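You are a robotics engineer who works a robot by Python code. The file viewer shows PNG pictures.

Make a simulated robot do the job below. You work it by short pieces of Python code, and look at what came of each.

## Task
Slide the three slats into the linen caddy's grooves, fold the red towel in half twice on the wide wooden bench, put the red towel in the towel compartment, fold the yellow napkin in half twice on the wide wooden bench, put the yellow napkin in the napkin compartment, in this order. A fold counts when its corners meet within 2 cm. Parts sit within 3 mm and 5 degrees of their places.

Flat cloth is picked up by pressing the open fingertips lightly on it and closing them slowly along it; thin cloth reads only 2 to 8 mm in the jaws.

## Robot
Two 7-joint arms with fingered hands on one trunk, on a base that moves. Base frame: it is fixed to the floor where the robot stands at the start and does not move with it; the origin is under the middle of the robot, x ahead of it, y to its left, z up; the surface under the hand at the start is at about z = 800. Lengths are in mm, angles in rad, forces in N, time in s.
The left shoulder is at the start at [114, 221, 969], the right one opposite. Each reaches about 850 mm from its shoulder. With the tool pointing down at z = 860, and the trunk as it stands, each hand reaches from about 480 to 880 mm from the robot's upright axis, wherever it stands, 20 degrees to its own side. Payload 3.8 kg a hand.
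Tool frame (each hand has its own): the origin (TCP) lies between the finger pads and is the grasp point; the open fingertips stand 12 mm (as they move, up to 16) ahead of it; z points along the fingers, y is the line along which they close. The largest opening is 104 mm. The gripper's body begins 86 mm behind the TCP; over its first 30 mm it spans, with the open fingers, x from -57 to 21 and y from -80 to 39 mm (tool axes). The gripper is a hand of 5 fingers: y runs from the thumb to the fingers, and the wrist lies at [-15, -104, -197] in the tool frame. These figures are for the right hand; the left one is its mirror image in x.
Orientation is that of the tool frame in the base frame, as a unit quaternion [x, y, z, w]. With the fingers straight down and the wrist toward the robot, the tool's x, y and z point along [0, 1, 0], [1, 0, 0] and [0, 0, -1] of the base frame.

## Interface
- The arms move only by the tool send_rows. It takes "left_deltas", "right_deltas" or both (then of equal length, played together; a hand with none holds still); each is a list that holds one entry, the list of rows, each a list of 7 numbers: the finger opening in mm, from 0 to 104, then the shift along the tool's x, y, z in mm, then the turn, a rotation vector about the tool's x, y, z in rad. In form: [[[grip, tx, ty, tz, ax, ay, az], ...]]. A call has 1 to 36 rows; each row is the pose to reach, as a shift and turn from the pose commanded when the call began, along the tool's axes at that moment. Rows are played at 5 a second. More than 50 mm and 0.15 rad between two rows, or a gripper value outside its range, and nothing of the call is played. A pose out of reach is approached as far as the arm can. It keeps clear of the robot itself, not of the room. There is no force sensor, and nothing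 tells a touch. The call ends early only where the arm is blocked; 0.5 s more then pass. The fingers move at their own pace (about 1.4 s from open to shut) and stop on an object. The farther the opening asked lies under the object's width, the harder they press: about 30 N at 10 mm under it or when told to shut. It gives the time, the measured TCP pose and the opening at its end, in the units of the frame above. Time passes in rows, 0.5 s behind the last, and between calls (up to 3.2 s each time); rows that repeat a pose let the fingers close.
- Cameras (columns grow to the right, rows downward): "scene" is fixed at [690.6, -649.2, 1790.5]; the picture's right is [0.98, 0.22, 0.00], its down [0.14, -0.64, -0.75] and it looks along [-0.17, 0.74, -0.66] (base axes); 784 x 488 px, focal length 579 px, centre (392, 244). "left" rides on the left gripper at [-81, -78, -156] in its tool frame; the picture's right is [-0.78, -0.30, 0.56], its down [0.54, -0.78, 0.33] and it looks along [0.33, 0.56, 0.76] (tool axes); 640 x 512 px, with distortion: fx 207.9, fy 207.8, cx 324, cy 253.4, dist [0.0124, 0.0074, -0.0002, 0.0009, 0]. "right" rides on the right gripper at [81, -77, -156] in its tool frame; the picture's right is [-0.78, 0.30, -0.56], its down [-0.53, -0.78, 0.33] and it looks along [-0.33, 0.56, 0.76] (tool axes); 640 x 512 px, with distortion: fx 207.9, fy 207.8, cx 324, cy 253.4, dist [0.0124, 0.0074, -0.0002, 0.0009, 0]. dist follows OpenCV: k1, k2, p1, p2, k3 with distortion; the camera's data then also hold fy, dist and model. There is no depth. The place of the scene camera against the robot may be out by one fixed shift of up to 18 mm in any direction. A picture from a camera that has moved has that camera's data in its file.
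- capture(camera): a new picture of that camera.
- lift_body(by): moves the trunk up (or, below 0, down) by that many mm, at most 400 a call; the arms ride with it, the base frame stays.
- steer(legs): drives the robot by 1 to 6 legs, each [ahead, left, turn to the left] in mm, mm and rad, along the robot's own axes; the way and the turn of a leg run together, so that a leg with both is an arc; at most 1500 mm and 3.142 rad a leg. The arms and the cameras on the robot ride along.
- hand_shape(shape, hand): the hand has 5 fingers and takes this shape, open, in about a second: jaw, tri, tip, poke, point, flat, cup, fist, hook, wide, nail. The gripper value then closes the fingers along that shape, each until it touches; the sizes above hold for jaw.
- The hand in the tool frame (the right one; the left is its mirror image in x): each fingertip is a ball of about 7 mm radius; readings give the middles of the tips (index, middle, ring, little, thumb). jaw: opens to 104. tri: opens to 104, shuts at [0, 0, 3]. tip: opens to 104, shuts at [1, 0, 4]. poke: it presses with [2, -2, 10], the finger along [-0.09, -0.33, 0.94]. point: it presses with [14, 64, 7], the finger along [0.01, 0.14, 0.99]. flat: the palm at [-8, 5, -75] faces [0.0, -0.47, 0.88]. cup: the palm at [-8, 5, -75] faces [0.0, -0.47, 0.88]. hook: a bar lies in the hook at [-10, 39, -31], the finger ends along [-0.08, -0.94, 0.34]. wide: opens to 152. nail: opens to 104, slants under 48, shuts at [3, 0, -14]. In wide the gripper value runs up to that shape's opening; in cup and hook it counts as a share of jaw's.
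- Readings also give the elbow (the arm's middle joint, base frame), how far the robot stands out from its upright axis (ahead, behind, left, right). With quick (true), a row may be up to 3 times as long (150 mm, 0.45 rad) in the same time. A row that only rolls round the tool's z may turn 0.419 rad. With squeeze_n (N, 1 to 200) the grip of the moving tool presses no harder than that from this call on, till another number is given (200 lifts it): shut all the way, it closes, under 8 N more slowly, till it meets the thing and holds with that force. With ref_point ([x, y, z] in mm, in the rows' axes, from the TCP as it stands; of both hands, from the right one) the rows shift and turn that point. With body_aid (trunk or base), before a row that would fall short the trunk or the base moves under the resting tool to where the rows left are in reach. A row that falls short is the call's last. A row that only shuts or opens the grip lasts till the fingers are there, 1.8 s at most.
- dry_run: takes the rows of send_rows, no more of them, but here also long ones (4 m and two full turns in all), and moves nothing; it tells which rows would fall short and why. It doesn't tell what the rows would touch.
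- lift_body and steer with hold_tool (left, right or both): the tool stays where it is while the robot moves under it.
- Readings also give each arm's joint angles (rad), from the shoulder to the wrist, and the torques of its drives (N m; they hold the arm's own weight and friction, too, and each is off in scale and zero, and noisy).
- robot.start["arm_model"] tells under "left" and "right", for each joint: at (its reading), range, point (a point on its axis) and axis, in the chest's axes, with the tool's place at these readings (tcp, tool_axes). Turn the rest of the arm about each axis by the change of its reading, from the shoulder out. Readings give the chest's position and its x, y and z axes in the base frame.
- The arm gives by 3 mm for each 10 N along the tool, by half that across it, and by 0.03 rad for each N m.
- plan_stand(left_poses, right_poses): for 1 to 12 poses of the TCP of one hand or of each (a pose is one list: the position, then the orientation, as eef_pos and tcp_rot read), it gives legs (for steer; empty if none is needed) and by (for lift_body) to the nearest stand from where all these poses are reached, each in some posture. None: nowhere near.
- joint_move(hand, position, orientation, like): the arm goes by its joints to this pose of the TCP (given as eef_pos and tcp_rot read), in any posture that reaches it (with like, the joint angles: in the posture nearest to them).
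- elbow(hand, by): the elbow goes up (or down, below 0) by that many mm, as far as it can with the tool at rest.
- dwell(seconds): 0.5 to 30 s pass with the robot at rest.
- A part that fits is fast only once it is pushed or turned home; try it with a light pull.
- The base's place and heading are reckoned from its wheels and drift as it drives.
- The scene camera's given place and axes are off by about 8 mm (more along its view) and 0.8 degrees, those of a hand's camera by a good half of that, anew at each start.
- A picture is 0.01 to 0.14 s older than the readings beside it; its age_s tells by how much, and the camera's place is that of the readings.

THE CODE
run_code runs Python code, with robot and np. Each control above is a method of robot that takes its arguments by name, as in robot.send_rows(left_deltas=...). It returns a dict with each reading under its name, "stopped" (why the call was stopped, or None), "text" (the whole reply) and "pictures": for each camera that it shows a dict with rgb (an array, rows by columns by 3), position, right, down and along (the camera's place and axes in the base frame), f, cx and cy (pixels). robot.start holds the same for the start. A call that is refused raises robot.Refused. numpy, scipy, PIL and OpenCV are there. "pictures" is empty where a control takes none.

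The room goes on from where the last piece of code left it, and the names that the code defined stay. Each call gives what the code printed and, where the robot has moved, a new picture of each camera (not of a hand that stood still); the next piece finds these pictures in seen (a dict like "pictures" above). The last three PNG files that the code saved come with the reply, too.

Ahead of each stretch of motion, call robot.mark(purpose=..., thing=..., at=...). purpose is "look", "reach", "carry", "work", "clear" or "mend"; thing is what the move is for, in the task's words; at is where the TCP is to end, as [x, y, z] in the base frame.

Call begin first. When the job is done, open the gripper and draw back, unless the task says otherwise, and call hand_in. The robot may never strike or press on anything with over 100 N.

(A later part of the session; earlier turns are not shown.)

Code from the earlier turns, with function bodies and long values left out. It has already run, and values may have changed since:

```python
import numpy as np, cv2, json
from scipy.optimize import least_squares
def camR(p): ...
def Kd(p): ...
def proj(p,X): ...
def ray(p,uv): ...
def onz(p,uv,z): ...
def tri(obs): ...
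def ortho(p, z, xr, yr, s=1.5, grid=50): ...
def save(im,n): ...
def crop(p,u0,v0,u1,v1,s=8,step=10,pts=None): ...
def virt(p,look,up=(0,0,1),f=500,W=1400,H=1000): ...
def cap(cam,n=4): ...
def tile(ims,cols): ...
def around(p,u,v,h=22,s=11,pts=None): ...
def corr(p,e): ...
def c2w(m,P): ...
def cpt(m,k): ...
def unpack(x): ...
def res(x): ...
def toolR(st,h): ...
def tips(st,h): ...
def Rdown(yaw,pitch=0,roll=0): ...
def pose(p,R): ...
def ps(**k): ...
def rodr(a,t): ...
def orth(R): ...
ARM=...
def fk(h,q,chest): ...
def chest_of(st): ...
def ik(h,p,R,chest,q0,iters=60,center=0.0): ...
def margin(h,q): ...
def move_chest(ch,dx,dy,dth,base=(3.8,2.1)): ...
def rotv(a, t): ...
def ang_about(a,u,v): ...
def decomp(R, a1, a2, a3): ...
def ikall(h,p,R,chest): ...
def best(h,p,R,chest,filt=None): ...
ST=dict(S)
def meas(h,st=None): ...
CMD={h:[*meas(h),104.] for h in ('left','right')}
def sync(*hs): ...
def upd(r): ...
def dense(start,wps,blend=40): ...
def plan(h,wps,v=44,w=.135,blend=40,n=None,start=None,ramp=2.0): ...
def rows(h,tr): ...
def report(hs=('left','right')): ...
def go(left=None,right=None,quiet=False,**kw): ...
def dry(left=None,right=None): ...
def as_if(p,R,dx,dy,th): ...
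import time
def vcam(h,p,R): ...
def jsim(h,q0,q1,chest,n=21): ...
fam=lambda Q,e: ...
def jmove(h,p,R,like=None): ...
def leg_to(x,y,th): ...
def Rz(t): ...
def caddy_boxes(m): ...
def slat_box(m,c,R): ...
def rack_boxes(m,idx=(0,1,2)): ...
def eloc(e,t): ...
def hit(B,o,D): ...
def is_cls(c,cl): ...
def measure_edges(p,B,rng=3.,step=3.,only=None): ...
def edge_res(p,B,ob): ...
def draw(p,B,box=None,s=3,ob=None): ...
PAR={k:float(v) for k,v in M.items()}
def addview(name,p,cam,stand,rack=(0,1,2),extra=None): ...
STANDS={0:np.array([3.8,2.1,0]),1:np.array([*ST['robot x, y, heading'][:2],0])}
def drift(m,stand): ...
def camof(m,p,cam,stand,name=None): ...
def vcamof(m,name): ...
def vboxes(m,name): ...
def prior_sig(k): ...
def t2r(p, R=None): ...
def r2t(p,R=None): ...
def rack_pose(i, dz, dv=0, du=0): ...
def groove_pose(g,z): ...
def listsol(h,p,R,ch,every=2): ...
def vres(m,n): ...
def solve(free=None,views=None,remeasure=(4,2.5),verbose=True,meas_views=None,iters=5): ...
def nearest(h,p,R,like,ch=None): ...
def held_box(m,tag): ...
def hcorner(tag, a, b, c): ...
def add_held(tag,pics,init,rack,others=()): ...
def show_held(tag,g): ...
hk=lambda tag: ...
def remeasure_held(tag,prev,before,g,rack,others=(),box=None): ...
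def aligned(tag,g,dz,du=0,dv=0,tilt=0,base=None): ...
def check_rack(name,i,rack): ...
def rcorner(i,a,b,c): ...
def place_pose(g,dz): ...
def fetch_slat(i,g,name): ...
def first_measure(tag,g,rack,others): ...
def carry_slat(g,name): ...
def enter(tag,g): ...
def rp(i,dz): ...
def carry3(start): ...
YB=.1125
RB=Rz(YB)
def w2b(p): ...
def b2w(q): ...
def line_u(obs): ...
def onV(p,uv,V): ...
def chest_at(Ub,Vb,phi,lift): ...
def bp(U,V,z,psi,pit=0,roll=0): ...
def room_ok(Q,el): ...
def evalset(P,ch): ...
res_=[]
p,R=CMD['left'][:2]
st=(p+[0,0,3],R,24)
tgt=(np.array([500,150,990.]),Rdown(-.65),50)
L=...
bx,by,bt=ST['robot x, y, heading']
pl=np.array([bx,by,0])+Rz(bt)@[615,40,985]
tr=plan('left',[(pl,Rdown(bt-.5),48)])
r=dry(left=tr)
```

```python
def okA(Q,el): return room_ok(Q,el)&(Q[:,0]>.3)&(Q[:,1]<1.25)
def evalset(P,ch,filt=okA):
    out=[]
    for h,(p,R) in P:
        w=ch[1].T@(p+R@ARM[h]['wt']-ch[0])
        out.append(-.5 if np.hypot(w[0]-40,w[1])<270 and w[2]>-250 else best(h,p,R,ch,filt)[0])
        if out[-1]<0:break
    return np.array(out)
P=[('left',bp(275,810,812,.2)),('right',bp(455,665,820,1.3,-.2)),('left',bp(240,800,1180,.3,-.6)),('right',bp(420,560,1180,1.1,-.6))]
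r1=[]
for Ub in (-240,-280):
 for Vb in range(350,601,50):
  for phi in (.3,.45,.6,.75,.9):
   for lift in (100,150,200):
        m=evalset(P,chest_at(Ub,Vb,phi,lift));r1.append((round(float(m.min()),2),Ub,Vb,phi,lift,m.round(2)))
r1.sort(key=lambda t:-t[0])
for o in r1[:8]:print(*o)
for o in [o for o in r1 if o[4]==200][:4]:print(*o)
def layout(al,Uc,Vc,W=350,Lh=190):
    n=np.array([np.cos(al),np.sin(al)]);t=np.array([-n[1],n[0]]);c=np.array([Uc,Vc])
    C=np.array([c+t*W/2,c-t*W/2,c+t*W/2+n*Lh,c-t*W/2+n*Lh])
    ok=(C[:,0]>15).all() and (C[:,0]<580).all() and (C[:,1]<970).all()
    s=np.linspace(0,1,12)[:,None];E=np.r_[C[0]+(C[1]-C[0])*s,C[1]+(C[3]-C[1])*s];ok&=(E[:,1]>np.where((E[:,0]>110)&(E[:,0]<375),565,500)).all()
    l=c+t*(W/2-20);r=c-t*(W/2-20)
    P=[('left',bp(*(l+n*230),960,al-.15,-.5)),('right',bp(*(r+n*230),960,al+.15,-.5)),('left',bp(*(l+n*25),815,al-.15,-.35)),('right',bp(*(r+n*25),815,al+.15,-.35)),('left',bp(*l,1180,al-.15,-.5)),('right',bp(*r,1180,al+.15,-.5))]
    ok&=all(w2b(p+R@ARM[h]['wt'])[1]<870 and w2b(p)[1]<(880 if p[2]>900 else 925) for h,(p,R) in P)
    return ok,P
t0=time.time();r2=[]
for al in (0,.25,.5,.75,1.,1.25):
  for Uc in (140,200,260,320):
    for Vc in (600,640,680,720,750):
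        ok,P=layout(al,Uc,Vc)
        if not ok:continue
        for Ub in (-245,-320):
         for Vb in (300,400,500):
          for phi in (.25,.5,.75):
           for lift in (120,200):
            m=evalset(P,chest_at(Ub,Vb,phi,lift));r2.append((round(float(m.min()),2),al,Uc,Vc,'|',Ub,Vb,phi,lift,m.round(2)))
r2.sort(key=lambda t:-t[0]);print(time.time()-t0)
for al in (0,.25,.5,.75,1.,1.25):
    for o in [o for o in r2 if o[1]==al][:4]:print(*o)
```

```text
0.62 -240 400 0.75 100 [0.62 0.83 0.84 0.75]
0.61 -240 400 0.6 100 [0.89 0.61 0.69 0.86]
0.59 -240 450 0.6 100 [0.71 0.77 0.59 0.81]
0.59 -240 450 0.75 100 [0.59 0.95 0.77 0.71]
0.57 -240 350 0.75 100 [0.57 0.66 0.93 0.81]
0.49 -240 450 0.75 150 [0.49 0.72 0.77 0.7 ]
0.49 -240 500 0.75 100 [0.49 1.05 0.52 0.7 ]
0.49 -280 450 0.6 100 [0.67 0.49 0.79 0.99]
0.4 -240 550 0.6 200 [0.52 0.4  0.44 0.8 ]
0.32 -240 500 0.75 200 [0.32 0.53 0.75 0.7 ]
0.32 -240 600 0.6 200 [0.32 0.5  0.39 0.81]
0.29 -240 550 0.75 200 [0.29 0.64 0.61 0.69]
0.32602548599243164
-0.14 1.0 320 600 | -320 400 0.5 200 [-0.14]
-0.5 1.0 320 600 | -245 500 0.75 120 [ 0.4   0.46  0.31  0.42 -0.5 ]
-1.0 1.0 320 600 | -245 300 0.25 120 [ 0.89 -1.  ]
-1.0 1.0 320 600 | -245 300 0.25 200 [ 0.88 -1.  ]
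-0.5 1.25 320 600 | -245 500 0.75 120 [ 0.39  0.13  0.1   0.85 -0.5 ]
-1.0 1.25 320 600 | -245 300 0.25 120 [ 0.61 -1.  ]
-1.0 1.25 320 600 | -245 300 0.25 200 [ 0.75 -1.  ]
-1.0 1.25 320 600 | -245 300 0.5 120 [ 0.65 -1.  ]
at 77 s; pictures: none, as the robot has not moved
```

```python
def layout(al,Uc,Vc,W=350,Lh=185,dl=-.15,dr=.15):
    n=np.array([np.cos(al),np.sin(al)]);t=np.array([-n[1],n[0]]);c=np.array([Uc,Vc])
    C=np.array([c+t*W/2,c-t*W/2,c+t*W/2+n*Lh,c-t*W/2+n*Lh])
    ok=(C[:,0]>10).all() and (C[:,0]<580).all() and (C[:,1]<975).all()
    s=np.linspace(0,1,12)[:,None];E=np.r_[C[0]+(C[1]-C[0])*s,C[1]+(C[3]-C[1])*s];ok&=(E[:,1]>np.where((E[:,0]>120)&(E[:,0]<365),560,500)).all()
    l=c+t*(W/2-20);r=c-t*(W/2-20);pl=max(al+dl,.45)
    P=[('left',bp(*(l+n*170),950,pl,-.5)),('right',bp(*(r+n*170),950,al+dr,-.5)),('left',bp(*(l+n*25),815,pl,-.3)),('right',bp(*(r+n*25),815,al+dr,-.3)),('left',bp(*l,1170,pl,-.4)),('right',bp(*r,1170,al+dr,-.4))]
    ok&=all(w2b(p+R@ARM[h]['wt'])[1]<875 and w2b(p)[1]<(905 if p[2]>900 else 935) for h,(p,R) in P)
    return ok,P
t0=time.time();r2=[]
for al in (0,.3,.6,.8,1.,1.2):
  for Uc in (160,200,240,280,330):
    for Vc in (600,625,650,675,700,735):
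        ok,P=layout(al,Uc,Vc)
        if not ok:continue
        for Ub in (-245,-320):
         for Vb in (300,400,480):
          for phi in (.3,.5,.7):
           for lift in (100,180):
            m=evalset(P,chest_at(Ub,Vb,phi,lift));r2.append((round(float(m.min()),2),al,Uc,Vc,'|',Ub,Vb,phi,lift,m.round(2)))
r2.sort(key=lambda t:-t[0]);print(time.time()-t0)
for al in (0,.3,.6,.8,1.,1.2):
    for o in [o for o in r2 if o[1]==al][:4]:print(*o)
```

```text
8.061892986297607
0.65 0.3 330 675 | -245 400 0.3 100 [0.77 0.65 0.79 0.88 0.67 0.76]
0.55 0.3 330 700 | -245 400 0.3 100 [0.71 0.55 0.83 0.93 0.7  0.77]
0.53 0.3 330 675 | -245 480 0.5 100 [0.57 0.98 0.81 0.53 0.58 0.56]
0.46 0.3 330 700 | -245 480 0.5 100 [0.53 1.03 0.82 0.57 0.46 0.59]
0.67 0.8 240 675 | -245 300 0.7 100 [0.96 0.73 0.67 0.82 0.69 0.82]
0.63 0.8 240 675 | -320 400 0.7 100 [0.73 0.67 0.81 0.88 0.63 0.89]
0.62 0.8 280 650 | -245 400 0.7 180 [0.72 0.62 0.83 1.02 0.64 0.7 ]
0.61 0.8 280 650 | -245 480 0.7 180 [0.65 0.84 0.71 0.91 0.61 0.62]
0.54 1.0 200 675 | -320 480 0.7 180 [0.72 0.56 0.58 0.98 0.54 0.84]
0.52 1.0 280 675 | -245 480 0.7 180 [0.72 0.52 0.57 0.95 0.54 0.86]
0.48 1.0 240 650 | -245 300 0.7 100 [0.88 0.54 0.53 0.95 0.48 0.93]
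0.48 1.0 240 675 | -245 400 0.7 180 [0.87 0.49 0.71 0.99 0.48 0.8 ]
0.16 1.2 280 600 | -320 480 0.7 100 [0.37 0.19 0.19 0.72 0.16 0.6 ]
0.07 1.2 280 600 | -245 400 0.7 180 [0.52 0.07 0.42 0.67 0.43 0.98]
0.02 1.2 200 625 | -245 300 0.7 180 [0.72 0.02 0.58 0.78 0.37 0.99]
-0.01 1.2 240 625 | -320 480 0.5 100 [ 0.4  -0.01]
at 77 s; pictures: none, as the robot has not moved
```

```python
ql=np.array(ST['left_joint angles']);ch=chest_of(ST);lo,hi=ARM['left']['rng'].T
out=[]
for rx,ry,z in [(615,40,985),(600,80,985),(560,120,985),(520,120,1000),(560,200,985),(500,200,985),(500,280,985)]:
  for yaw in (-.5,0,-.9):
    p=np.array([bx,by,0])+Rz(bt)@[rx,ry,z];Q,el=ikall('left',p,Rdown(bt+yaw),ch)
    if not len(Q):continue
    k=(Q[:,5]<0)&(Q[:,0]>.5)&(Q[:,1]<1.3)&(np.minimum(Q-lo,hi-Q).min(1)>.15)
    c=[]
    for q in Q[k][::2]:
        P,d=jsim('left',ql,q,ch,9);c.append((round(d),(rx,ry,z),yaw,q,P[:,2].min().round()))
    c.sort(key=lambda t:t[0]);out+=c[:1]
for o in sorted(out,key=lambda t:t[0])[:14]:print(*o)
```

```text
186 (500, 280, 985) -0.5 [ 0.94  1.2  -0.32  2.03  1.42 -1.44  0.12] 983.0
196 (500, 280, 985) 0 [ 1.02  1.17 -0.43  2.16  1.11 -1.6   0.7 ] 978.0
201 (500, 280, 985) -0.9 [ 1.08  1.2  -0.47  1.88  1.69 -1.44 -0.34] 980.0
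271 (500, 200, 985) -0.5 [ 1.26  1.11 -0.7   2.1   1.34 -1.42  0.36] 972.0
277 (500, 200, 985) -0.9 [ 1.21  1.05 -0.62  1.97  1.56 -1.44 -0.13] 968.0
289 (500, 200, 985) 0 [ 1.27  0.99 -0.71  2.19  1.02 -1.71  0.9 ] 961.0
322 (560, 200, 985) -0.9 [ 2.51  0.97 -2.25  1.71  2.2  -0.87 -0.41] 949.0
324 (560, 200, 985) -0.5 [ 2.57  0.99 -2.27  1.87  1.79 -0.84  0.28] 959.0
328 (560, 200, 985) 0 [ 2.44  0.98 -2.07  1.96  1.38 -1.12  1.02] 955.0
370 (520, 120, 1000) -0.9 [ 2.63  0.86 -2.28  1.89  2.14 -0.77 -0.13] 981.0
371 (520, 120, 1000) -0.5 [ 2.32  0.96 -1.86  2.01  1.56 -1.03  0.6 ] 984.0
376 (520, 120, 1000) 0 [ 2.69  0.72 -2.25  2.06  1.52 -1.04  1.28] 983.0
387 (560, 120, 985) 0 [ 2.72  0.56 -2.41  1.92  1.61 -0.86  1.24] 956.0
387 (560, 120, 985) -0.9 [ 2.5   0.78 -2.24  1.74  2.18 -0.76 -0.23] 952.0
at 77 s; pictures: none, as the robot has not moved
```

```python
p=np.array([bx,by,0])+Rz(bt)@[505,275,985]
r=jmove('left',p,Rdown(bt-.5),[.94,1.18,-.32,2.03,1.42,-1.44,.12])
def preview(L):
    bx,by,bt=ST['robot x, y, heading']
    for f in np.linspace(0,1,5):
        t=L[2]*f+1e-9;d=Rz(bt)[:2,:2]@np.array([[np.sin(t)/t,-(1-np.cos(t))/t],[(1-np.cos(t))/t,np.sin(t)/t]])@np.array(L[:2])*f
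        o=np.array([bx+d[0],by+d[1],0]);tf=lambda x:w2b(o+Rz(t)@(np.array(x)-[bx,by,0])).round()
        print(w2b(o).round(),'L',tf(ST['left_eef_pos']),tf(ST['left_elbow']),'R',tf(ST['right_eef_pos']),tf(ST['right_elbow']))
b=t2r(b2w([-255,345,0]));L=leg_to(b[0],b[1],YB+.33);print(L);preview(L)
```

```text
left pos [540.9 107.9 985.3] err [0.9 0.4 0.3] rot err [-0.002, -0.0, 0.002] grip 48.9 q [-0.072, 1.937, 0.408, 2.025, 1.876, -0.866, 0.093] elbow [402.7, 517.1, 1190.7]
chest [6.2, 217.2, 1096.3] bow 0.211 base [-20.1, 237.7, -0.727] t 81.3
[49.167133464259386, 127.83552867210415, 1.1695]
[-329.  238.    0.] L [214.  46. 985.] [ 123.  469. 1191.] R [-118. -301. 1000.] [-606. -203. 1106.]
[-299.  255.    0.] L [276. 228. 985.] [  67.  606. 1191.] R [  58. -201. 1000.] [-437. -248. 1106.]
[-275.  280.    0.] L [283. 419. 985.] [ -26.  721. 1191.] R [ 198.  -54. 1000.] [-263. -242. 1106.]
[-260.  310.    0.] L [235. 605. 985.] [-148.  804. 1191.] R [ 290.  127. 1000.] [ -97. -186. 1106.]
[-253.  344.    0.] L [135. 768. 985.] [-289.  849. 1191.] R [ 325.  327. 1000.] [  45.  -84. 1106.]
at 81 s; pictures: scene, left
```

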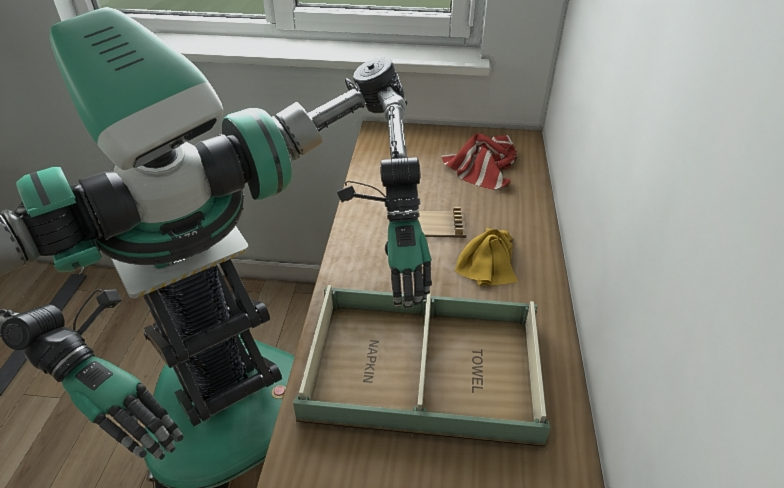

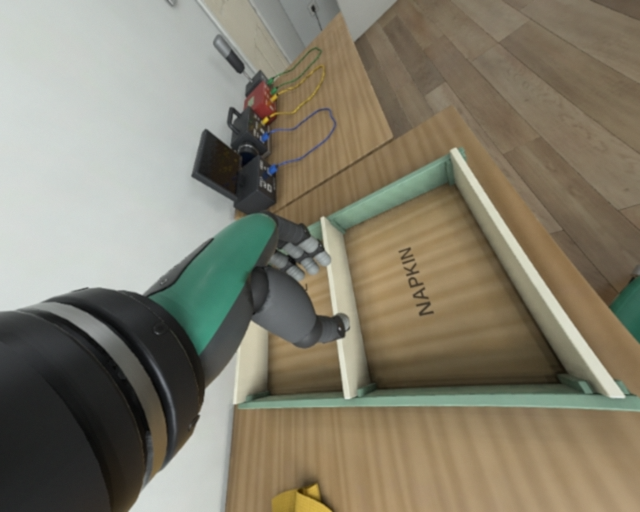

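```python
ql=np.array(ST['left_joint angles']);ch=chest_of(ST)
out=[]
for rx,ry,z in [(615,40,985),(600,80,985),(560,120,985),(520,160,985),(560,200,985)]:
  for yaw in (-.5,):
    p=np.array([bx,by,0])+Rz(bt)@[rx,ry,z];Q,el=ikall('left',p,Rdown(bt+yaw),ch)
    k=(Q[:,5]<0)&(Q[:,0]>.5)&(Q[:,1]<1.3)&(np.minimum(Q-lo,hi-Q).min(1)>.15)
    for q in Q[k][::3]:
        P,d=jsim('left',ql,q,ch,9);print(round(d),(rx,ry,z),yaw,q,P[:,2].min().round())
```

```text
159 (615, 40, 985) -0.5 [ 1.13 -0.18 -0.18  1.56  0.18 -1.86 -0.13] 877.0
141 (615, 40, 985) -0.5 [ 1.18  0.01 -0.35  1.56  0.42 -1.8   0.04] 884.0
126 (615, 40, 985) -0.5 [ 1.27  0.18 -0.53  1.56  0.65 -1.71  0.19] 894.0
113 (615, 40, 985) -0.5 [ 1.39  0.34 -0.74  1.56  0.85 -1.6   0.32] 905.0
101 (615, 40, 985) -0.5 [ 1.54  0.46 -0.98  1.56  1.05 -1.45  0.42] 917.0
88 (615, 40, 985) -0.5 [ 1.74  0.55 -1.25  1.56  1.23 -1.3   0.5 ] 928.0
79 (615, 40, 985) -0.5 [ 1.97  0.58 -1.55  1.56  1.41 -1.13  0.54] 937.0
69 (615, 40, 985) -0.5 [ 2.2   0.56 -1.85  1.56  1.6  -0.96  0.56] 943.0
57 (615, 40, 985) -0.5 [ 2.4   0.48 -2.13  1.56  1.81 -0.78  0.53] 951.0
85 (615, 40, 985) -0.5 [ 2.56  0.36 -2.37  1.56  2.08 -0.62  0.43] 955.0
124 (600, 80, 985) -0.5 [ 1.15  0.14 -0.35  1.67  0.55 -1.83  0.07] 899.0
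111 (600, 80, 985) -0.5 [ 1.24  0.33 -0.53  1.67  0.77 -1.72  0.21] 909.0
99 (600, 80, 985) -0.5 [ 1.37  0.49 -0.75  1.67  0.96 -1.58  0.33] 920.0
88 (600, 80, 985) -0.5 [ 1.56  0.62 -1.01  1.67  1.14 -1.42  0.42] 930.0
77 (600, 80, 985) -0.5 [ 1.8   0.7  -1.33  1.67  1.31 -1.25  0.49] 940.0
70 (600, 80, 985) -0.5 [ 2.07  0.72 -1.67  1.67  1.49 -1.07  0.52] 947.0
60 (600, 80, 985) -0.5 [ 2.32  0.66 -1.99  1.67  1.68 -0.88  0.52] 953.0
60 (600, 80, 985) -0.5 [ 2.53  0.55 -2.28  1.67  1.9  -0.7   0.46] 958.0
94 (560, 120, 985) -0.5 [ 1.11  0.39 -0.4   1.87  0.78 -1.83  0.19] 919.0
83 (560, 120, 985) -0.5 [ 1.23  0.59 -0.59  1.87  0.98 -1.67  0.32] 930.0
73 (560, 120, 985) -0.5 [ 1.42  0.75 -0.85  1.87  1.15 -1.5   0.42] 940.0
65 (560, 120, 985) -0.5 [ 1.69  0.87 -1.19  1.87  1.31 -1.31  0.49] 950.0
61 (560, 120, 985) -0.5 [ 2.04  0.91 -1.6   1.87  1.46 -1.11  0.53] 958.0
51 (560, 120, 985) -0.5 [ 2.38  0.86 -2.01  1.87  1.63 -0.92  0.53] 963.0
55 (560, 120, 985) -0.5 [ 2.64  0.73 -2.33  1.87  1.83 -0.72  0.49] 968.0
75 (520, 160, 985) -0.5 [ 1.03  0.57 -0.33  2.04  0.93 -1.83  0.24] 935.0
66 (520, 160, 985) -0.5 [ 1.15  0.78 -0.52  2.04  1.11 -1.65  0.35] 945.0
58 (520, 160, 985) -0.5 [ 1.38  0.96 -0.81  2.04  1.26 -1.46  0.43] 955.0
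55 (520, 160, 985) -0.5 [ 1.76  1.08 -1.27  2.04  1.4  -1.25  0.48] 962.0
52 (520, 160, 985) -0.5 [ 2.27  1.09 -1.83  2.04  1.55 -1.04  0.5 ] 968.0
41 (520, 160, 985) -0.5 [ 2.67  0.98 -2.3   2.04  1.72 -0.83  0.49] 972.0
96 (560, 200, 985) -0.5 [ 1.04  0.51 -0.22  1.87  0.87 -1.84  0.04] 942.0
86 (560, 200, 985) -0.5 [ 1.12  0.72 -0.41  1.87  1.06 -1.67  0.16] 949.0
79 (560, 200, 985) -0.5 [ 1.29  0.91 -0.67  1.87  1.23 -1.49  0.24] 955.0
74 (560, 200, 985) -0.5 [ 1.59  1.05 -1.07  1.87  1.39 -1.3   0.29] 960.0
68 (560, 200, 985) -0.5 [ 2.04  1.1  -1.61  1.87  1.55 -1.1   0.31] 961.0
61 (560, 200, 985) -0.5 [ 2.48  1.03 -2.14  1.87  1.73 -0.9   0.29] 961.0
at 81 s; pictures: none, as the robot has not moved
```

```python
p=np.array([bx,by,0])+Rz(bt)@[615,30,995]
q,_=nearest('left',p,Rdown(bt-.5),[1.9,.56,-1.45,1.56,1.35,-1.2,.52]);print(q)
r=jmove('left',p,Rdown(bt-.5),q)
b=t2r(b2w([-255,400,0]));L=leg_to(b[0],b[1],YB+.70);print(L);preview(L)
```

```text
[ 1.92  0.54 -1.46  1.53  1.37 -1.19  0.54]
left pos [ 460.5 -149.4  994.1] err [ 1.2 -0.8 -0.9] rot err [0.0, 0.0, 0.006] grip 48.9 q [1.864, 0.538, -1.386, 1.534, 1.314, -1.234, 0.532] elbow [460.1, 275.9, 1112.9]
chest [6.3, 217.2, 1096.0] bow 0.212 base [-20.1, 237.7, -0.727] t 85.8
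[70.41944722470483, 182.4075235281297, 1.5394999999999999]
[-329.  238.    0.] L [ 105. -200.  994.] [ 153.  223. 1113.] R [-118. -301. 1000.] [-606. -203. 1106.]
[-288.  264.    0.] L [280.  21. 994.] [ 165.  430. 1113.] R [ 110. -157. 1000.] [-379. -250. 1106.]
[-259.  303.    0.] L [358. 290. 994.] [  98.  627. 1113.] R [ 268.   63. 1000.] [-151. -207. 1106.]
[-247.  350.    0.] L [330. 570. 994.] [ -38.  784. 1113.] R [ 331.  325. 1000.] [  45.  -82. 1106.]
[-254.  399.    0.] L [198. 819. 994.] [-223.  879. 1113.] R [ 292.  592. 1000.] [ 179.  107. 1106.]
at 86 s; pictures: scene, left
```

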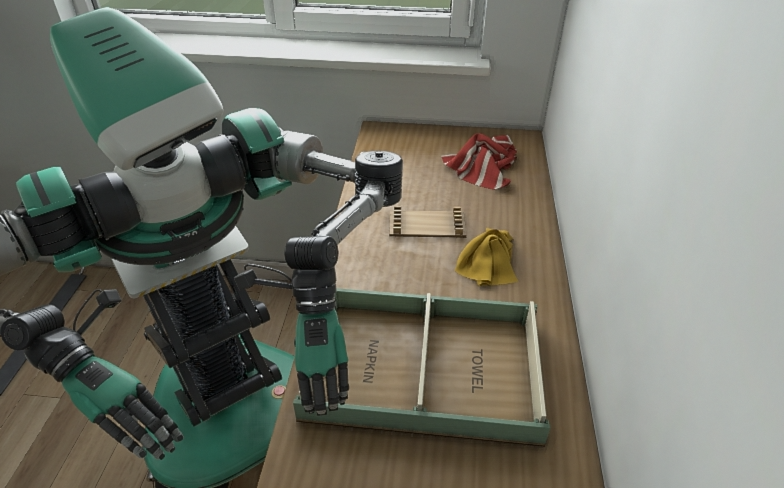

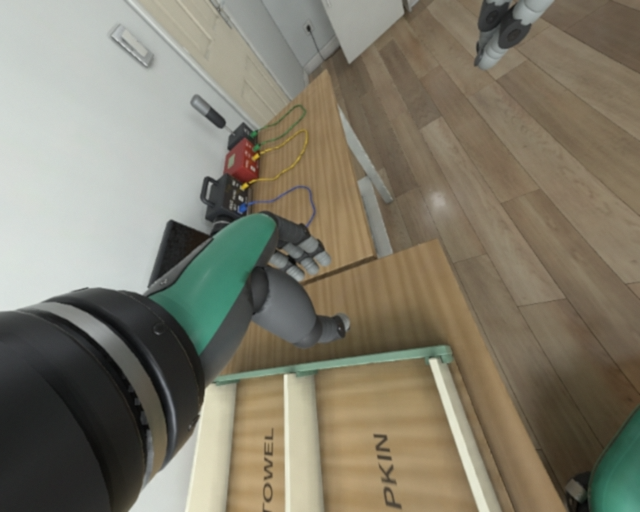

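```python
SC=camof(PAR,cap('scene',3),'scene',0)
o=r2t([bx,by,0])
for z in (700,750,790,830):
    print(z,[ (Rz(-bt)@(onz(SC,np.array(uv),z)-o))[:2].round().tolist() for uv in ((248,244),(133,297),(268,313),(280,375))])
save(crop(SC,90,210,320,440,5,20),'t.png')
```

```text
700 [[-104.0, 200.0], [-86.0, -127.0], [164.0, 128.0], [347.0, 66.0]]
750 [[-47.0, 182.0], [-29.0, -130.0], [208.0, 114.0], [384.0, 54.0]]
790 [[-1.0, 167.0], [16.0, -132.0], [244.0, 102.0], [413.0, 45.0]]
830 [[44.0, 153.0], [61.0, -134.0], [280.0, 90.0], [442.0, 35.0]]
at 86 s; pictures: t.png
```

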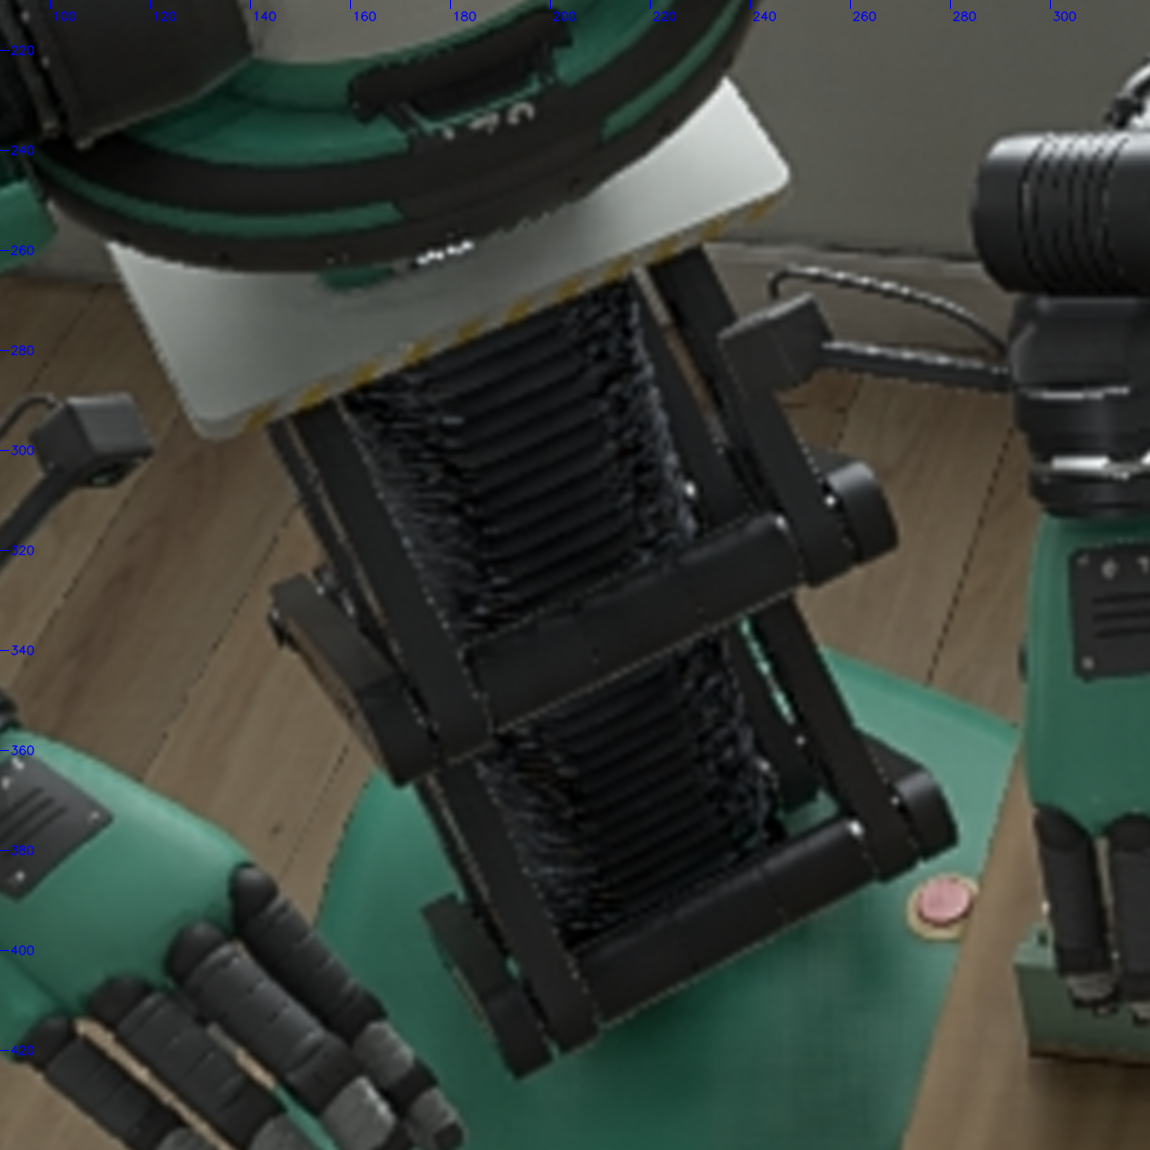

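```python
b=t2r(b2w([-252,385,0]));L=leg_to(b[0],b[1],YB+.70)
robot.mark(purpose='reach',thing='red towel',at=[510.,872.,812.])
r=upd(robot.steer(legs=[L]));print(r['stopped']);sync();report()
STAND=2;STANDS[2]=np.array([*ST['robot x, y, heading'][:2],0])
Rd,td=drift(PAR,1);d=Rd@STANDS[2]+td-STANDS[2]
PAR.update(b2_0=d[0],b2_1=d[1],b2_2=PAR['b1_2'])
def look(hs=('scene','left','right'),n=3): return {c:camof(PAR,cap(c,n),c,STAND) for c in hs}
RAW={c:cap(c,4) for c in ('scene','left','right')}
K={c:camof(PAR,RAW[c],c,STAND) for c in RAW}
save(tile([ortho(K[c],PAR['zt'],(250,900),(400,1100),1.3) for c in ('left','right','scene')],2),'t.png')
```

```text
None
left pos [442.6 855.8 996.3] err [0. 0. 0.] rot err [0.0, 0.0, 0.0] grip 48.9 q [1.866, 0.539, -1.386, 1.536, 1.314, -1.236, 0.534] elbow [20.2, 871.3, 1115.3]
right pos [ 561.5  642.  1000. ] err [0. 0. 0.] rot err [0.0, 0.0, 0.0] grip 103.7 q [2.053, 1.414, -1.679, 2.229, 1.155, -0.744, 0.642] elbow [506.8, 149.4, 1105.5]
chest [63.4, 412.0, 1096.1] bow 0.211 base [44.3, 386.9, 0.819] t 90.1
at 90 s; pictures: scene, right, left, t.png
```

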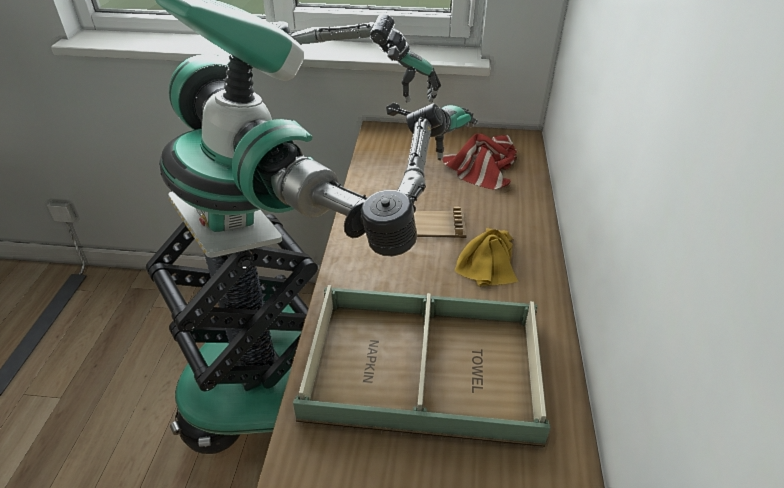

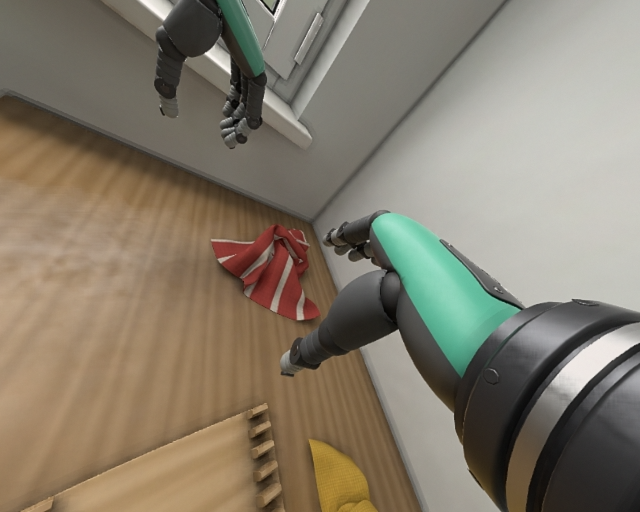

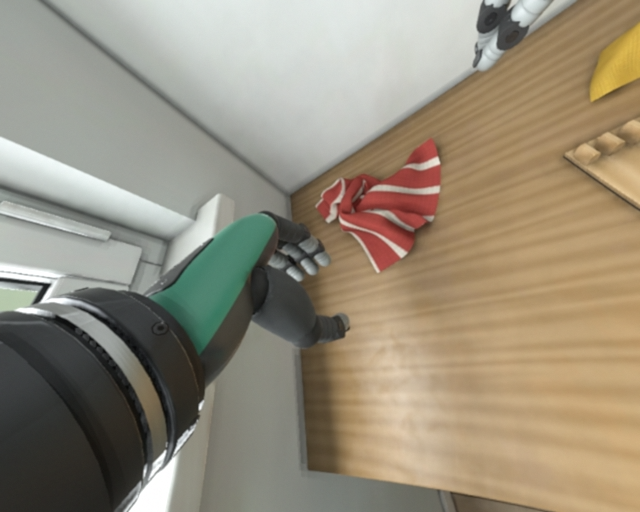

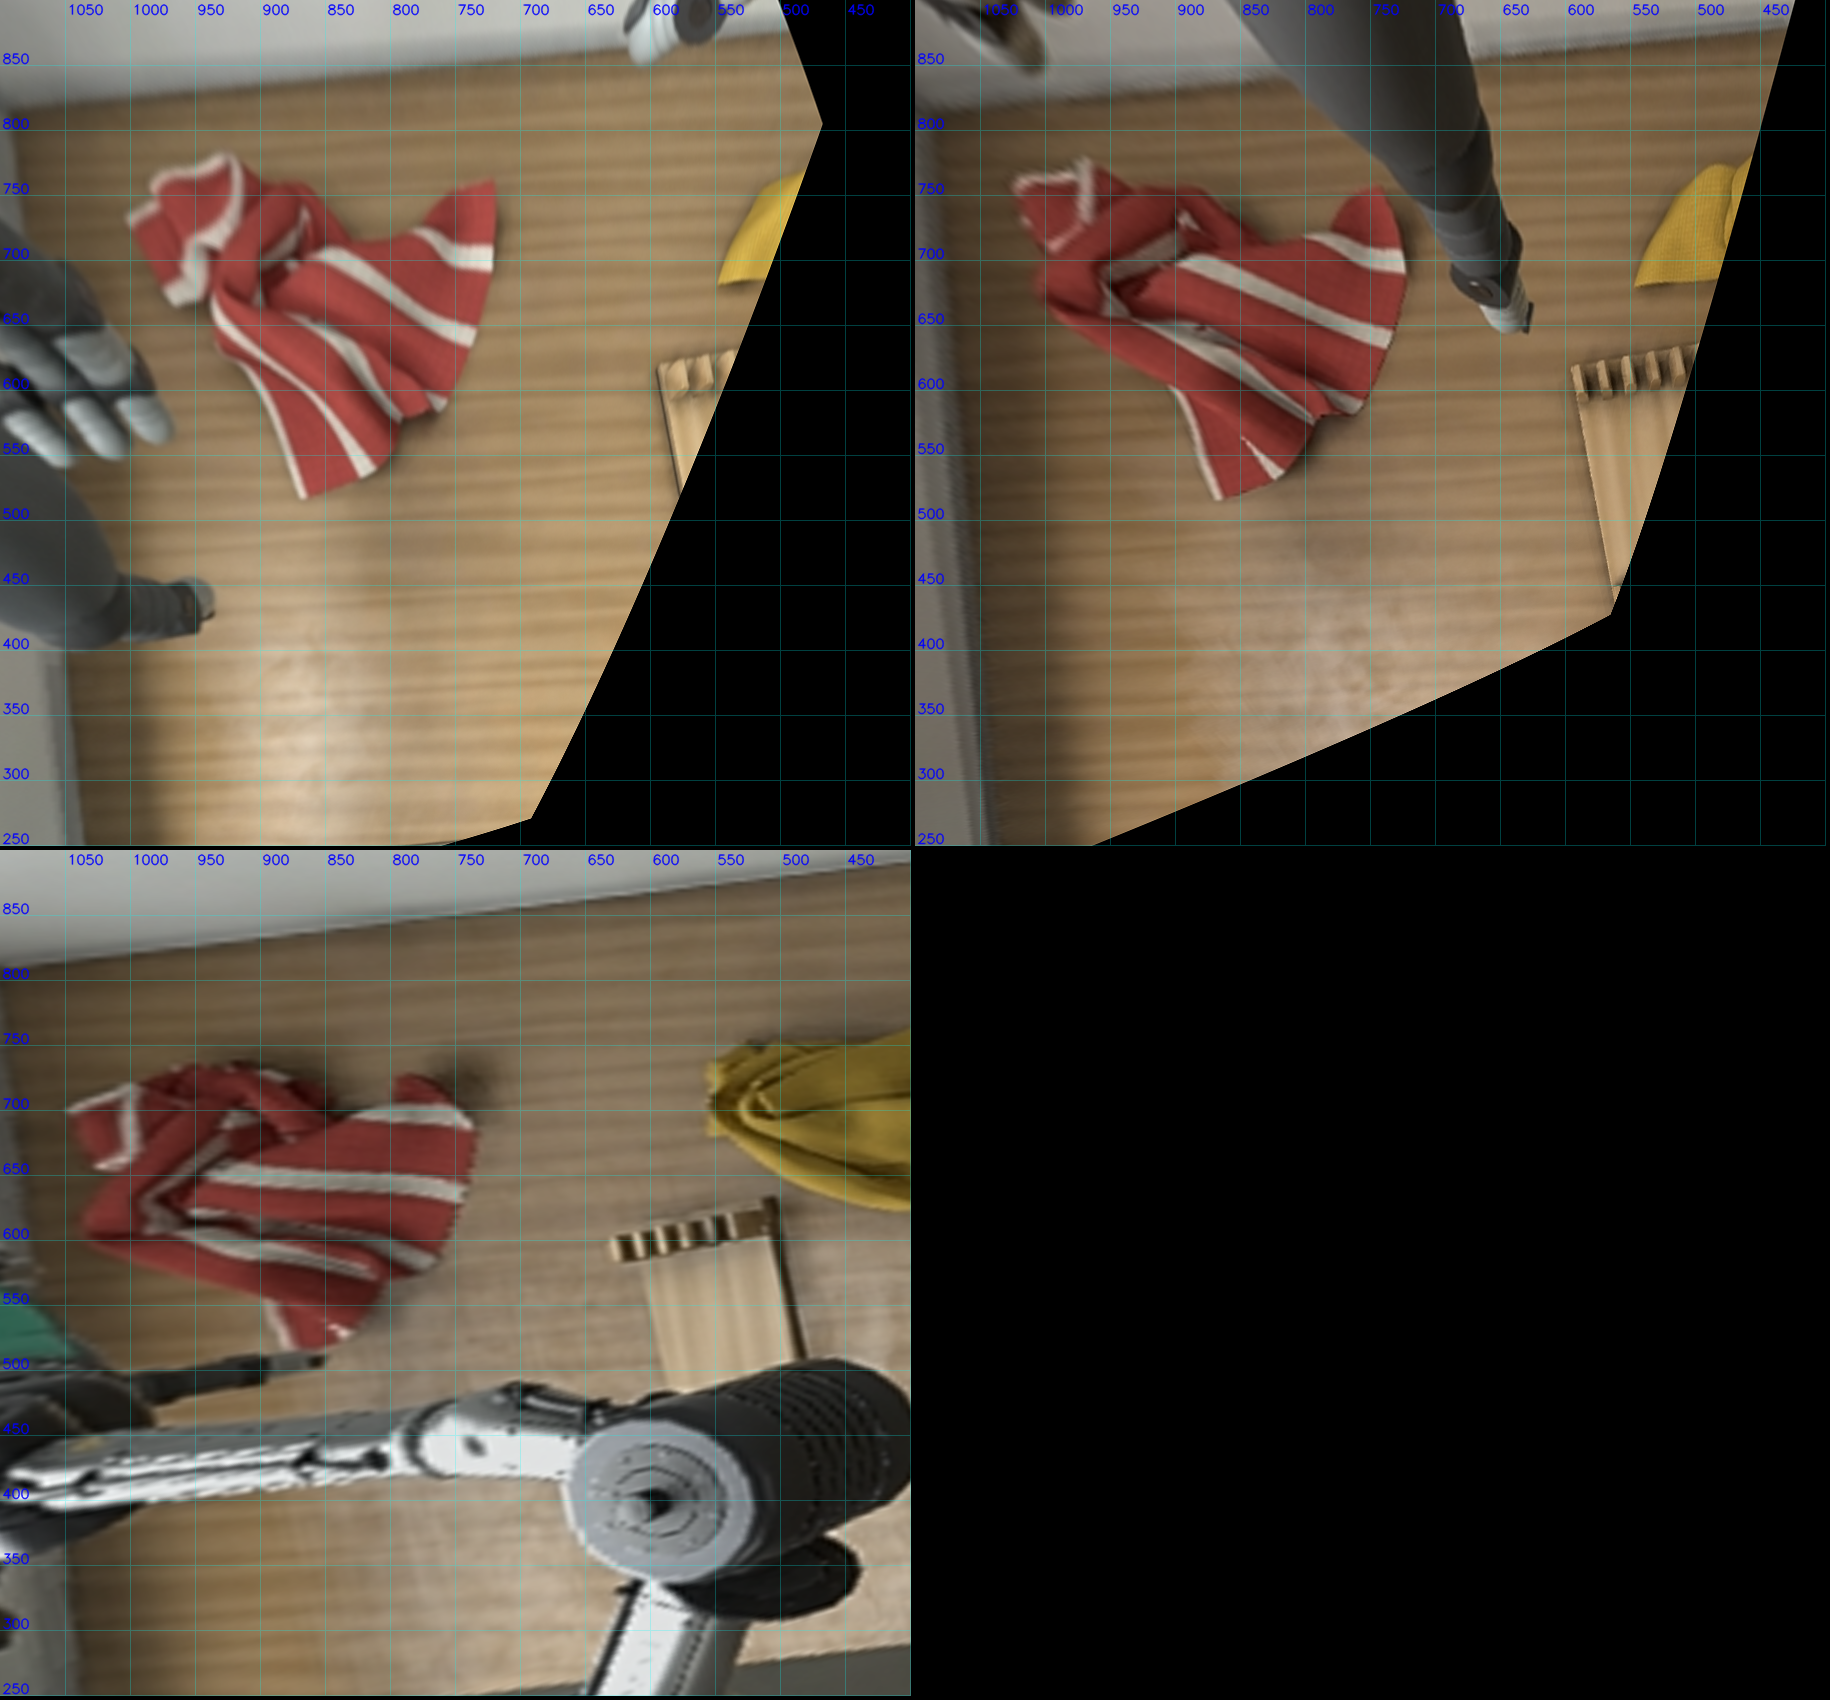

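```python
save(tile([crop(K['left'],305,130,455,280,6,10),crop(K['right'],195,200,345,350,6,10)],2),'t.png')
save(tile([around(K['left'],308,469,14,14),around(K['left'],590,100,14,14),around(K['right'],309,439,14,14),around(SC,362,122,14,14),around(SC,486,228,14,14),around(K['right'],5,95,14,14)],3),'u.png')
```

```text
at 90 s; pictures: t.png, u.png
```

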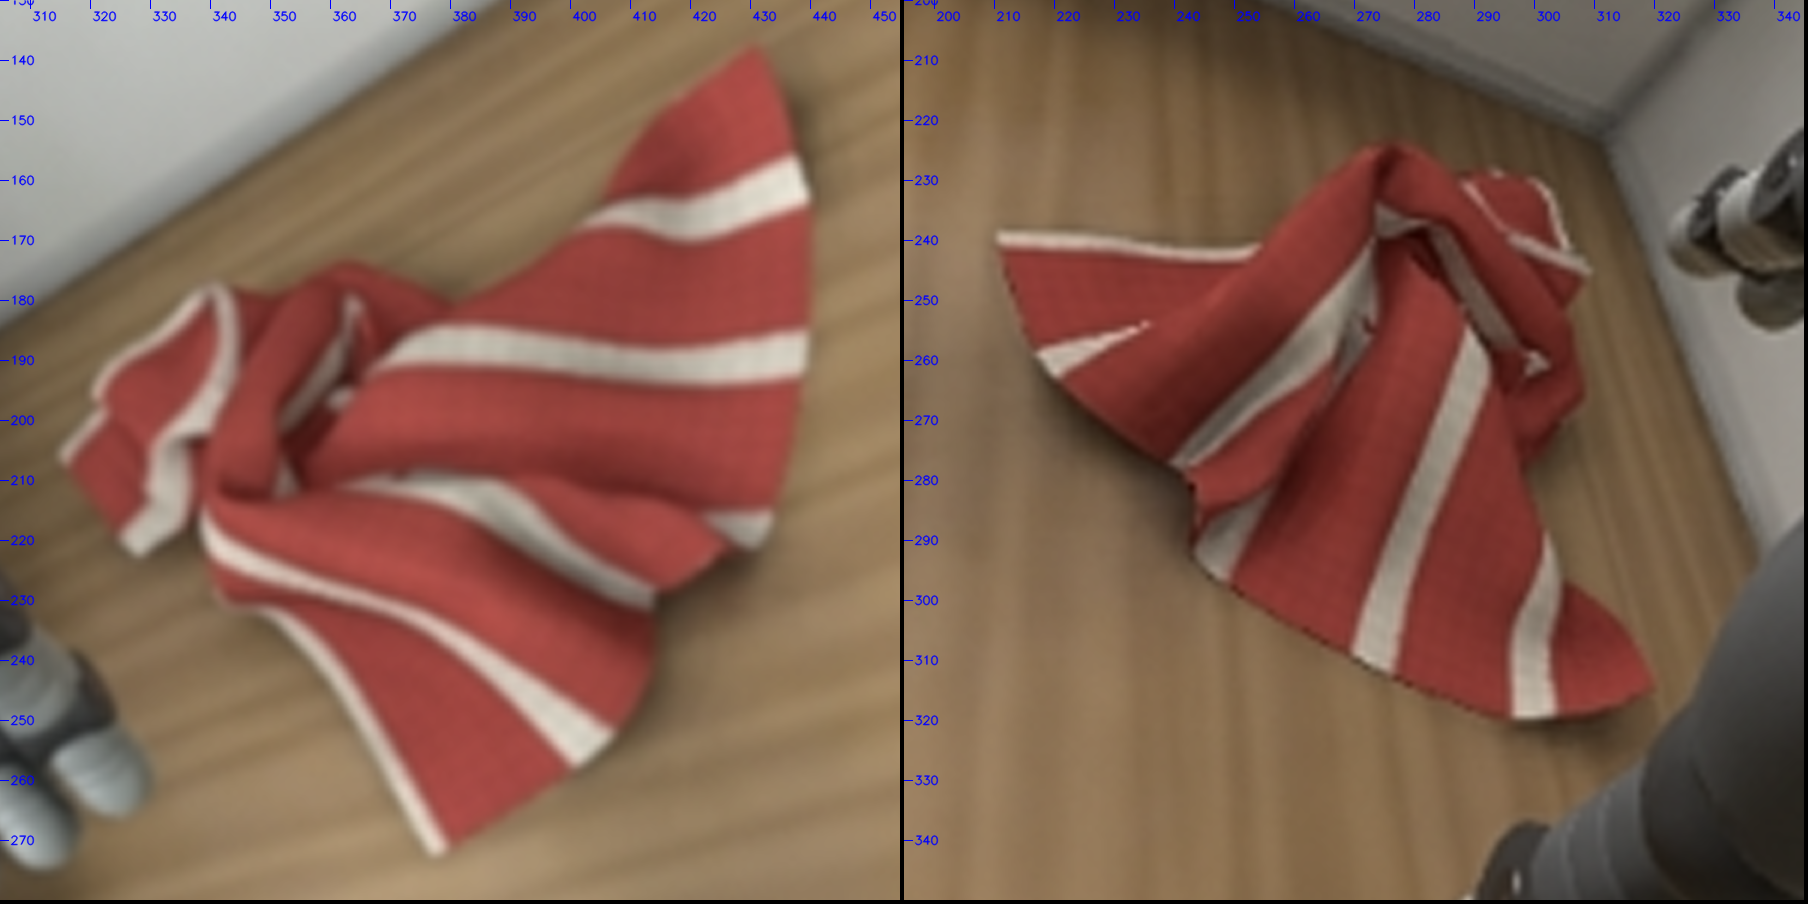

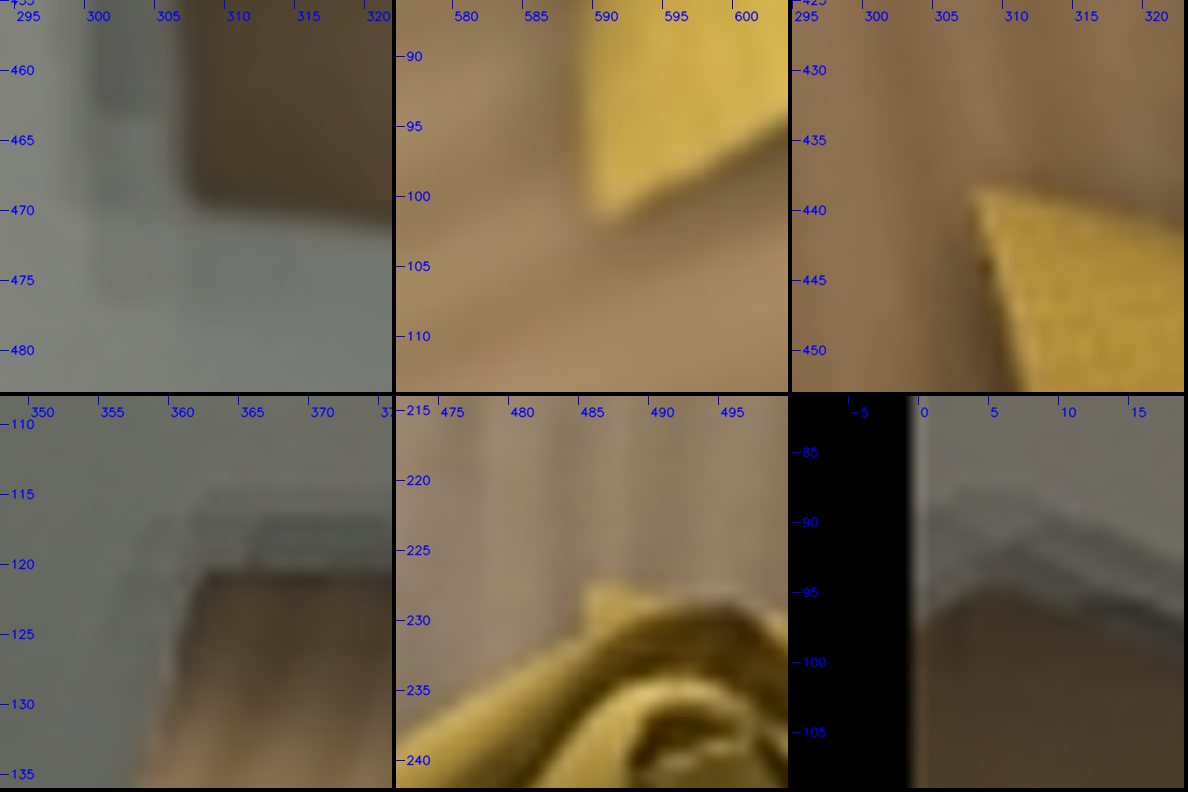

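```python
F={'tc':dict(left=(306.5,469.9),right=(5.5,94.4),scene=(362.2,120.5)),
'nap':dict(left=(590,102.4),right=(307.6,438.2),scene=(485.3,227.3)),
'A':dict(left=(377.2,273.3),right=(210.2,238.2),scene=(440.5,155.3)),
'B':dict(left=(431,137),right=(320.2,315),scene=(510.3,180.7)),
's6hi':dict(left=(437.8,155.5),right=(303.7,319.3),scene=(501.5,186.8)),
's6lo':dict(left=(440.3,163.3),right=(296.3,319.7),scene=(493.8,188.8)),
's5hi':dict(left=(439.7,184.7),right=(277,313),scene=(479,186)),
's5lo':dict(left=(439.3,192),right=(269.7,309.3),scene=(474.3,184.3)),
's4hi':dict(left=(433.7,215),right=(249.3,297),scene=(461.7,179)),
's2hi':dict(left=(407.3,252.3),right=(220,263.3)),
's2lo':dict(left=(400.3,258.3),right=(217,258.5))}
def register(F,RAW,stand,z_known={}):
    ks=['b%d_%d'%(stand,i) for i in range(3)];names=list(F)
    X0=[tri([(camof(PAR,RAW[c],c,stand),uv) for c,uv in F[n].items()])[0] for n in names];b0=np.array([PAR[k] for k in ks])
    def f(x):
        m=dict(PAR);m.update(zip(ks,x[:3]));C={c:camof(m,RAW[c],c,stand) for c in RAW};r=[(x[:3]-b0)/[15,15,.03]]
        for i,n in enumerate(names):
            X=x[3+3*i:6+3*i]
            for c,uv in F[n].items(): r.append((proj(C[c],X)-uv)/.5)
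            if n in z_known: r.append([(X[2]-z_known[n])/1.])
        return np.concatenate(r)
    s=least_squares(f,np.r_[b0,np.ravel(X0)],x_scale='jac');PAR.update(zip(ks,map(float,s.x[:3])));print('drift',b0,np.round(s.x[:3],4).tolist(),'rms',np.sqrt(np.mean(s.fun**2))*.5)
    return {n:s.x[3+3*i:6+3*i] for i,n in enumerate(names)}
for n in F: print(n,tri([(K[c],F[n][c]) for c in ('left','right')]))
TP=register(F,RAW,2,{'tc':PAR['zt']})
K={c:camof(PAR,RAW[c],c,STAND) for c in RAW}
for n in TP: print(n,TP[n].round(1),w2b(TP[n]).round(1))
```

```text
tc (array([ 224.24, 1037.46,  797.42]), [[0.0, 0.0], [0.0, 0.0]])
nap (array([682.2 , 547.83, 798.09]), [[0.2, 0.6], [0.6, -0.3]])
A (array([514.53, 868.55, 801.93]), [[0.0, 0.0], [0.1, -0.0]])
B (array([728.79, 722.84, 830.7 ]), [[0.2, 0.7], [0.6, -0.2]])
s6hi (array([702.49, 721.2 , 808.98]), [[0.2, 0.5], [0.5, -0.1]])
s6lo (array([688.24, 721.39, 803.58]), [[0.2, 0.4], [0.4, -0.1]])
s5hi (array([648.85, 732.9 , 798.57]), [[0.1, 0.2], [0.2, -0.1]])
s5lo (array([632.79, 737.18, 800.78]), [[0.1, 0.3], [0.3, -0.1]])
s4hi (array([593.19, 755.84, 800.47]), [[0.1, 0.1], [0.1, -0.0]])
s2hi (array([535.94, 809.39, 807.71]), [[0.2, 0.3], [0.4, -0.0]])
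s2lo (array([531.43, 823.87, 801.5 ]), [[0.1, 0.1], [0.2, -0.0]])
drift [-1.48  1.27 -0.01] [2.797, -1.1169, 0.0168] rms 0.45578917009934716
tc [ 215.3 1036.2  800. ] [  -5.3 1005.4  800. ]
nap [681.7 560.  798.7] [404.8 480.  798.7]
A [508.1 877.1 801.1] [267.8 814.5 801.1]
B [725.8 736.1 831.5] [468.3 650.  831.5]
s6hi [702.  734.4 807.6] [444.5 650.9 807.6]
s6lo [685.4 733.5 802.8] [427.9 651.9 802.8]
s5hi [644.2 743.8 799.3] [388.1 666.8 799.3]
s5lo [629.1 748.  800.3] [373.6 672.6 800.3]
s4hi [589.2 765.9 800. ] [335.9 694.9 800. ]
s2hi [530.6 818.1 807.6] [283.5 753.4 807.6]
s2lo [525.7 832.4 801.5] [280.3 768.2 801.5]
at 90 s; pictures: none, as the robot has not moved
```

```python
def bq(U,V,z,psi,pit=0,roll=0): return t2r(*bp(U,V,z,psi,pit,roll))
def bnow(h): 
    p,R=r2t(*meas(h));return w2b(p)
def bstate():
    for h in ('left','right'):
        p,R=r2t(*meas(h));print(h,'TCP',w2b(p).round(),'wrist',w2b(p+R@ARM[h]['wt']).round(),'elbow',w2b(r2t(ST[h+'_elbow'])).round(),'grip',ST[h+'_grip_width'])
def bortho(p,z,Ur,Vr,s=1.5,grid=50):
    q=dict(p);q['position']=w2b(p['position'])
    for k in ('right','down','along'):q[k]=np.array(p[k])@RB
    return ortho(q,z,Ur,Vr,s,grid)
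def both(L,R,**kw):
    a=plan('left',L,**kw);b=plan('right',R,**kw);n=max(len(a),len(b));kw=dict(kw,n=n)
    return dict(left=plan('left',L,**kw),right=plan('right',R,**kw))
def run(T,**kw):
    r=dry(**T) if False else None
    N=max(len(t) for t in T.values());idx=np.unique(np.round(np.linspace(0,N-1,min(N,36))).astype(int))
    txt=robot.dry_run(**{h+'_deltas':[rows(h,[T[h][min(i,len(T[h])-1)] for i in idx])] for h in T})['text']
    if 'short' in txt: print('DRY:',[l for l in txt.split('\n') if 'short' in l]);return False
    r=go(**T,**kw);return not r['stopped']
save(bortho(K['left'],800,(230,520),(620,900),4,20),'t.png')
psiA=.22;eA=np.array([np.cos(psiA),np.sin(psiA)]);tA=np.array([-eA[1],eA[0]])
gA=np.array([267.8,814.5])+eA*35-tA*18;print(gA)
robot.mark(purpose='reach',thing='red towel',at=[float(v) for v in bq(*gA,811,psiA)[0]])
T=both([(*bq(*gA,860,psiA),44)],[(*bq(450,610,880,1.4,-.5),40,30),(*bq(452,625,845,1.4,-.5),30)],v=35)
run(T);bstate();print(ST['left_fingertips'],ST['right_fingertips'])
K=look()
```

```text
[305.88 804.57]
left pos [552.6 864.  860.7] err [ 0.3 -0.1  0.7] rot err [0.0, -0.003, 0.004] grip 44.2 q [1.667, 0.143, -1.47, 0.955, 1.204, -0.963, 0.38] elbow [119.0, 811.7, 1059.9]
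right pos [716.1 699.8 846. ] err [1.2 0.5 1. ] rot err [0.002, -0.001, -0.003] grip 29.6 q [1.417, 1.04, -1.398, 1.295, 2.417, -0.471, -1.112] elbow [535.4, 243.5, 1033.0]
chest [62.7, 412.1, 1097.1] bow 0.209 base [44.3, 386.9, 0.819] t 92.4
left TCP [306. 804. 861.] wrist [ 200.  796. 1058.] elbow [-130.  794. 1060.] grip 44.2
right TCP [453. 625. 846.] wrist [436. 439. 969.] elbow [ 230.  188. 1033.] grip 29.6
[[-5.7, 29.5, 4.0], [10.4, 28.8, 4.5], [28.0, 30.3, 1.1], [42.1, 31.9, -12.0], [0.0, -30.1, 2.5]] [[6.0, 20.1, 3.5], [-11.0, 21.7, 4.0], [-27.3, 23.0, 1.1], [-43.4, 24.9, -12.3], [-0.2, -21.0, 3.0]]
at 92 s; pictures: scene, right, left, t.png
```

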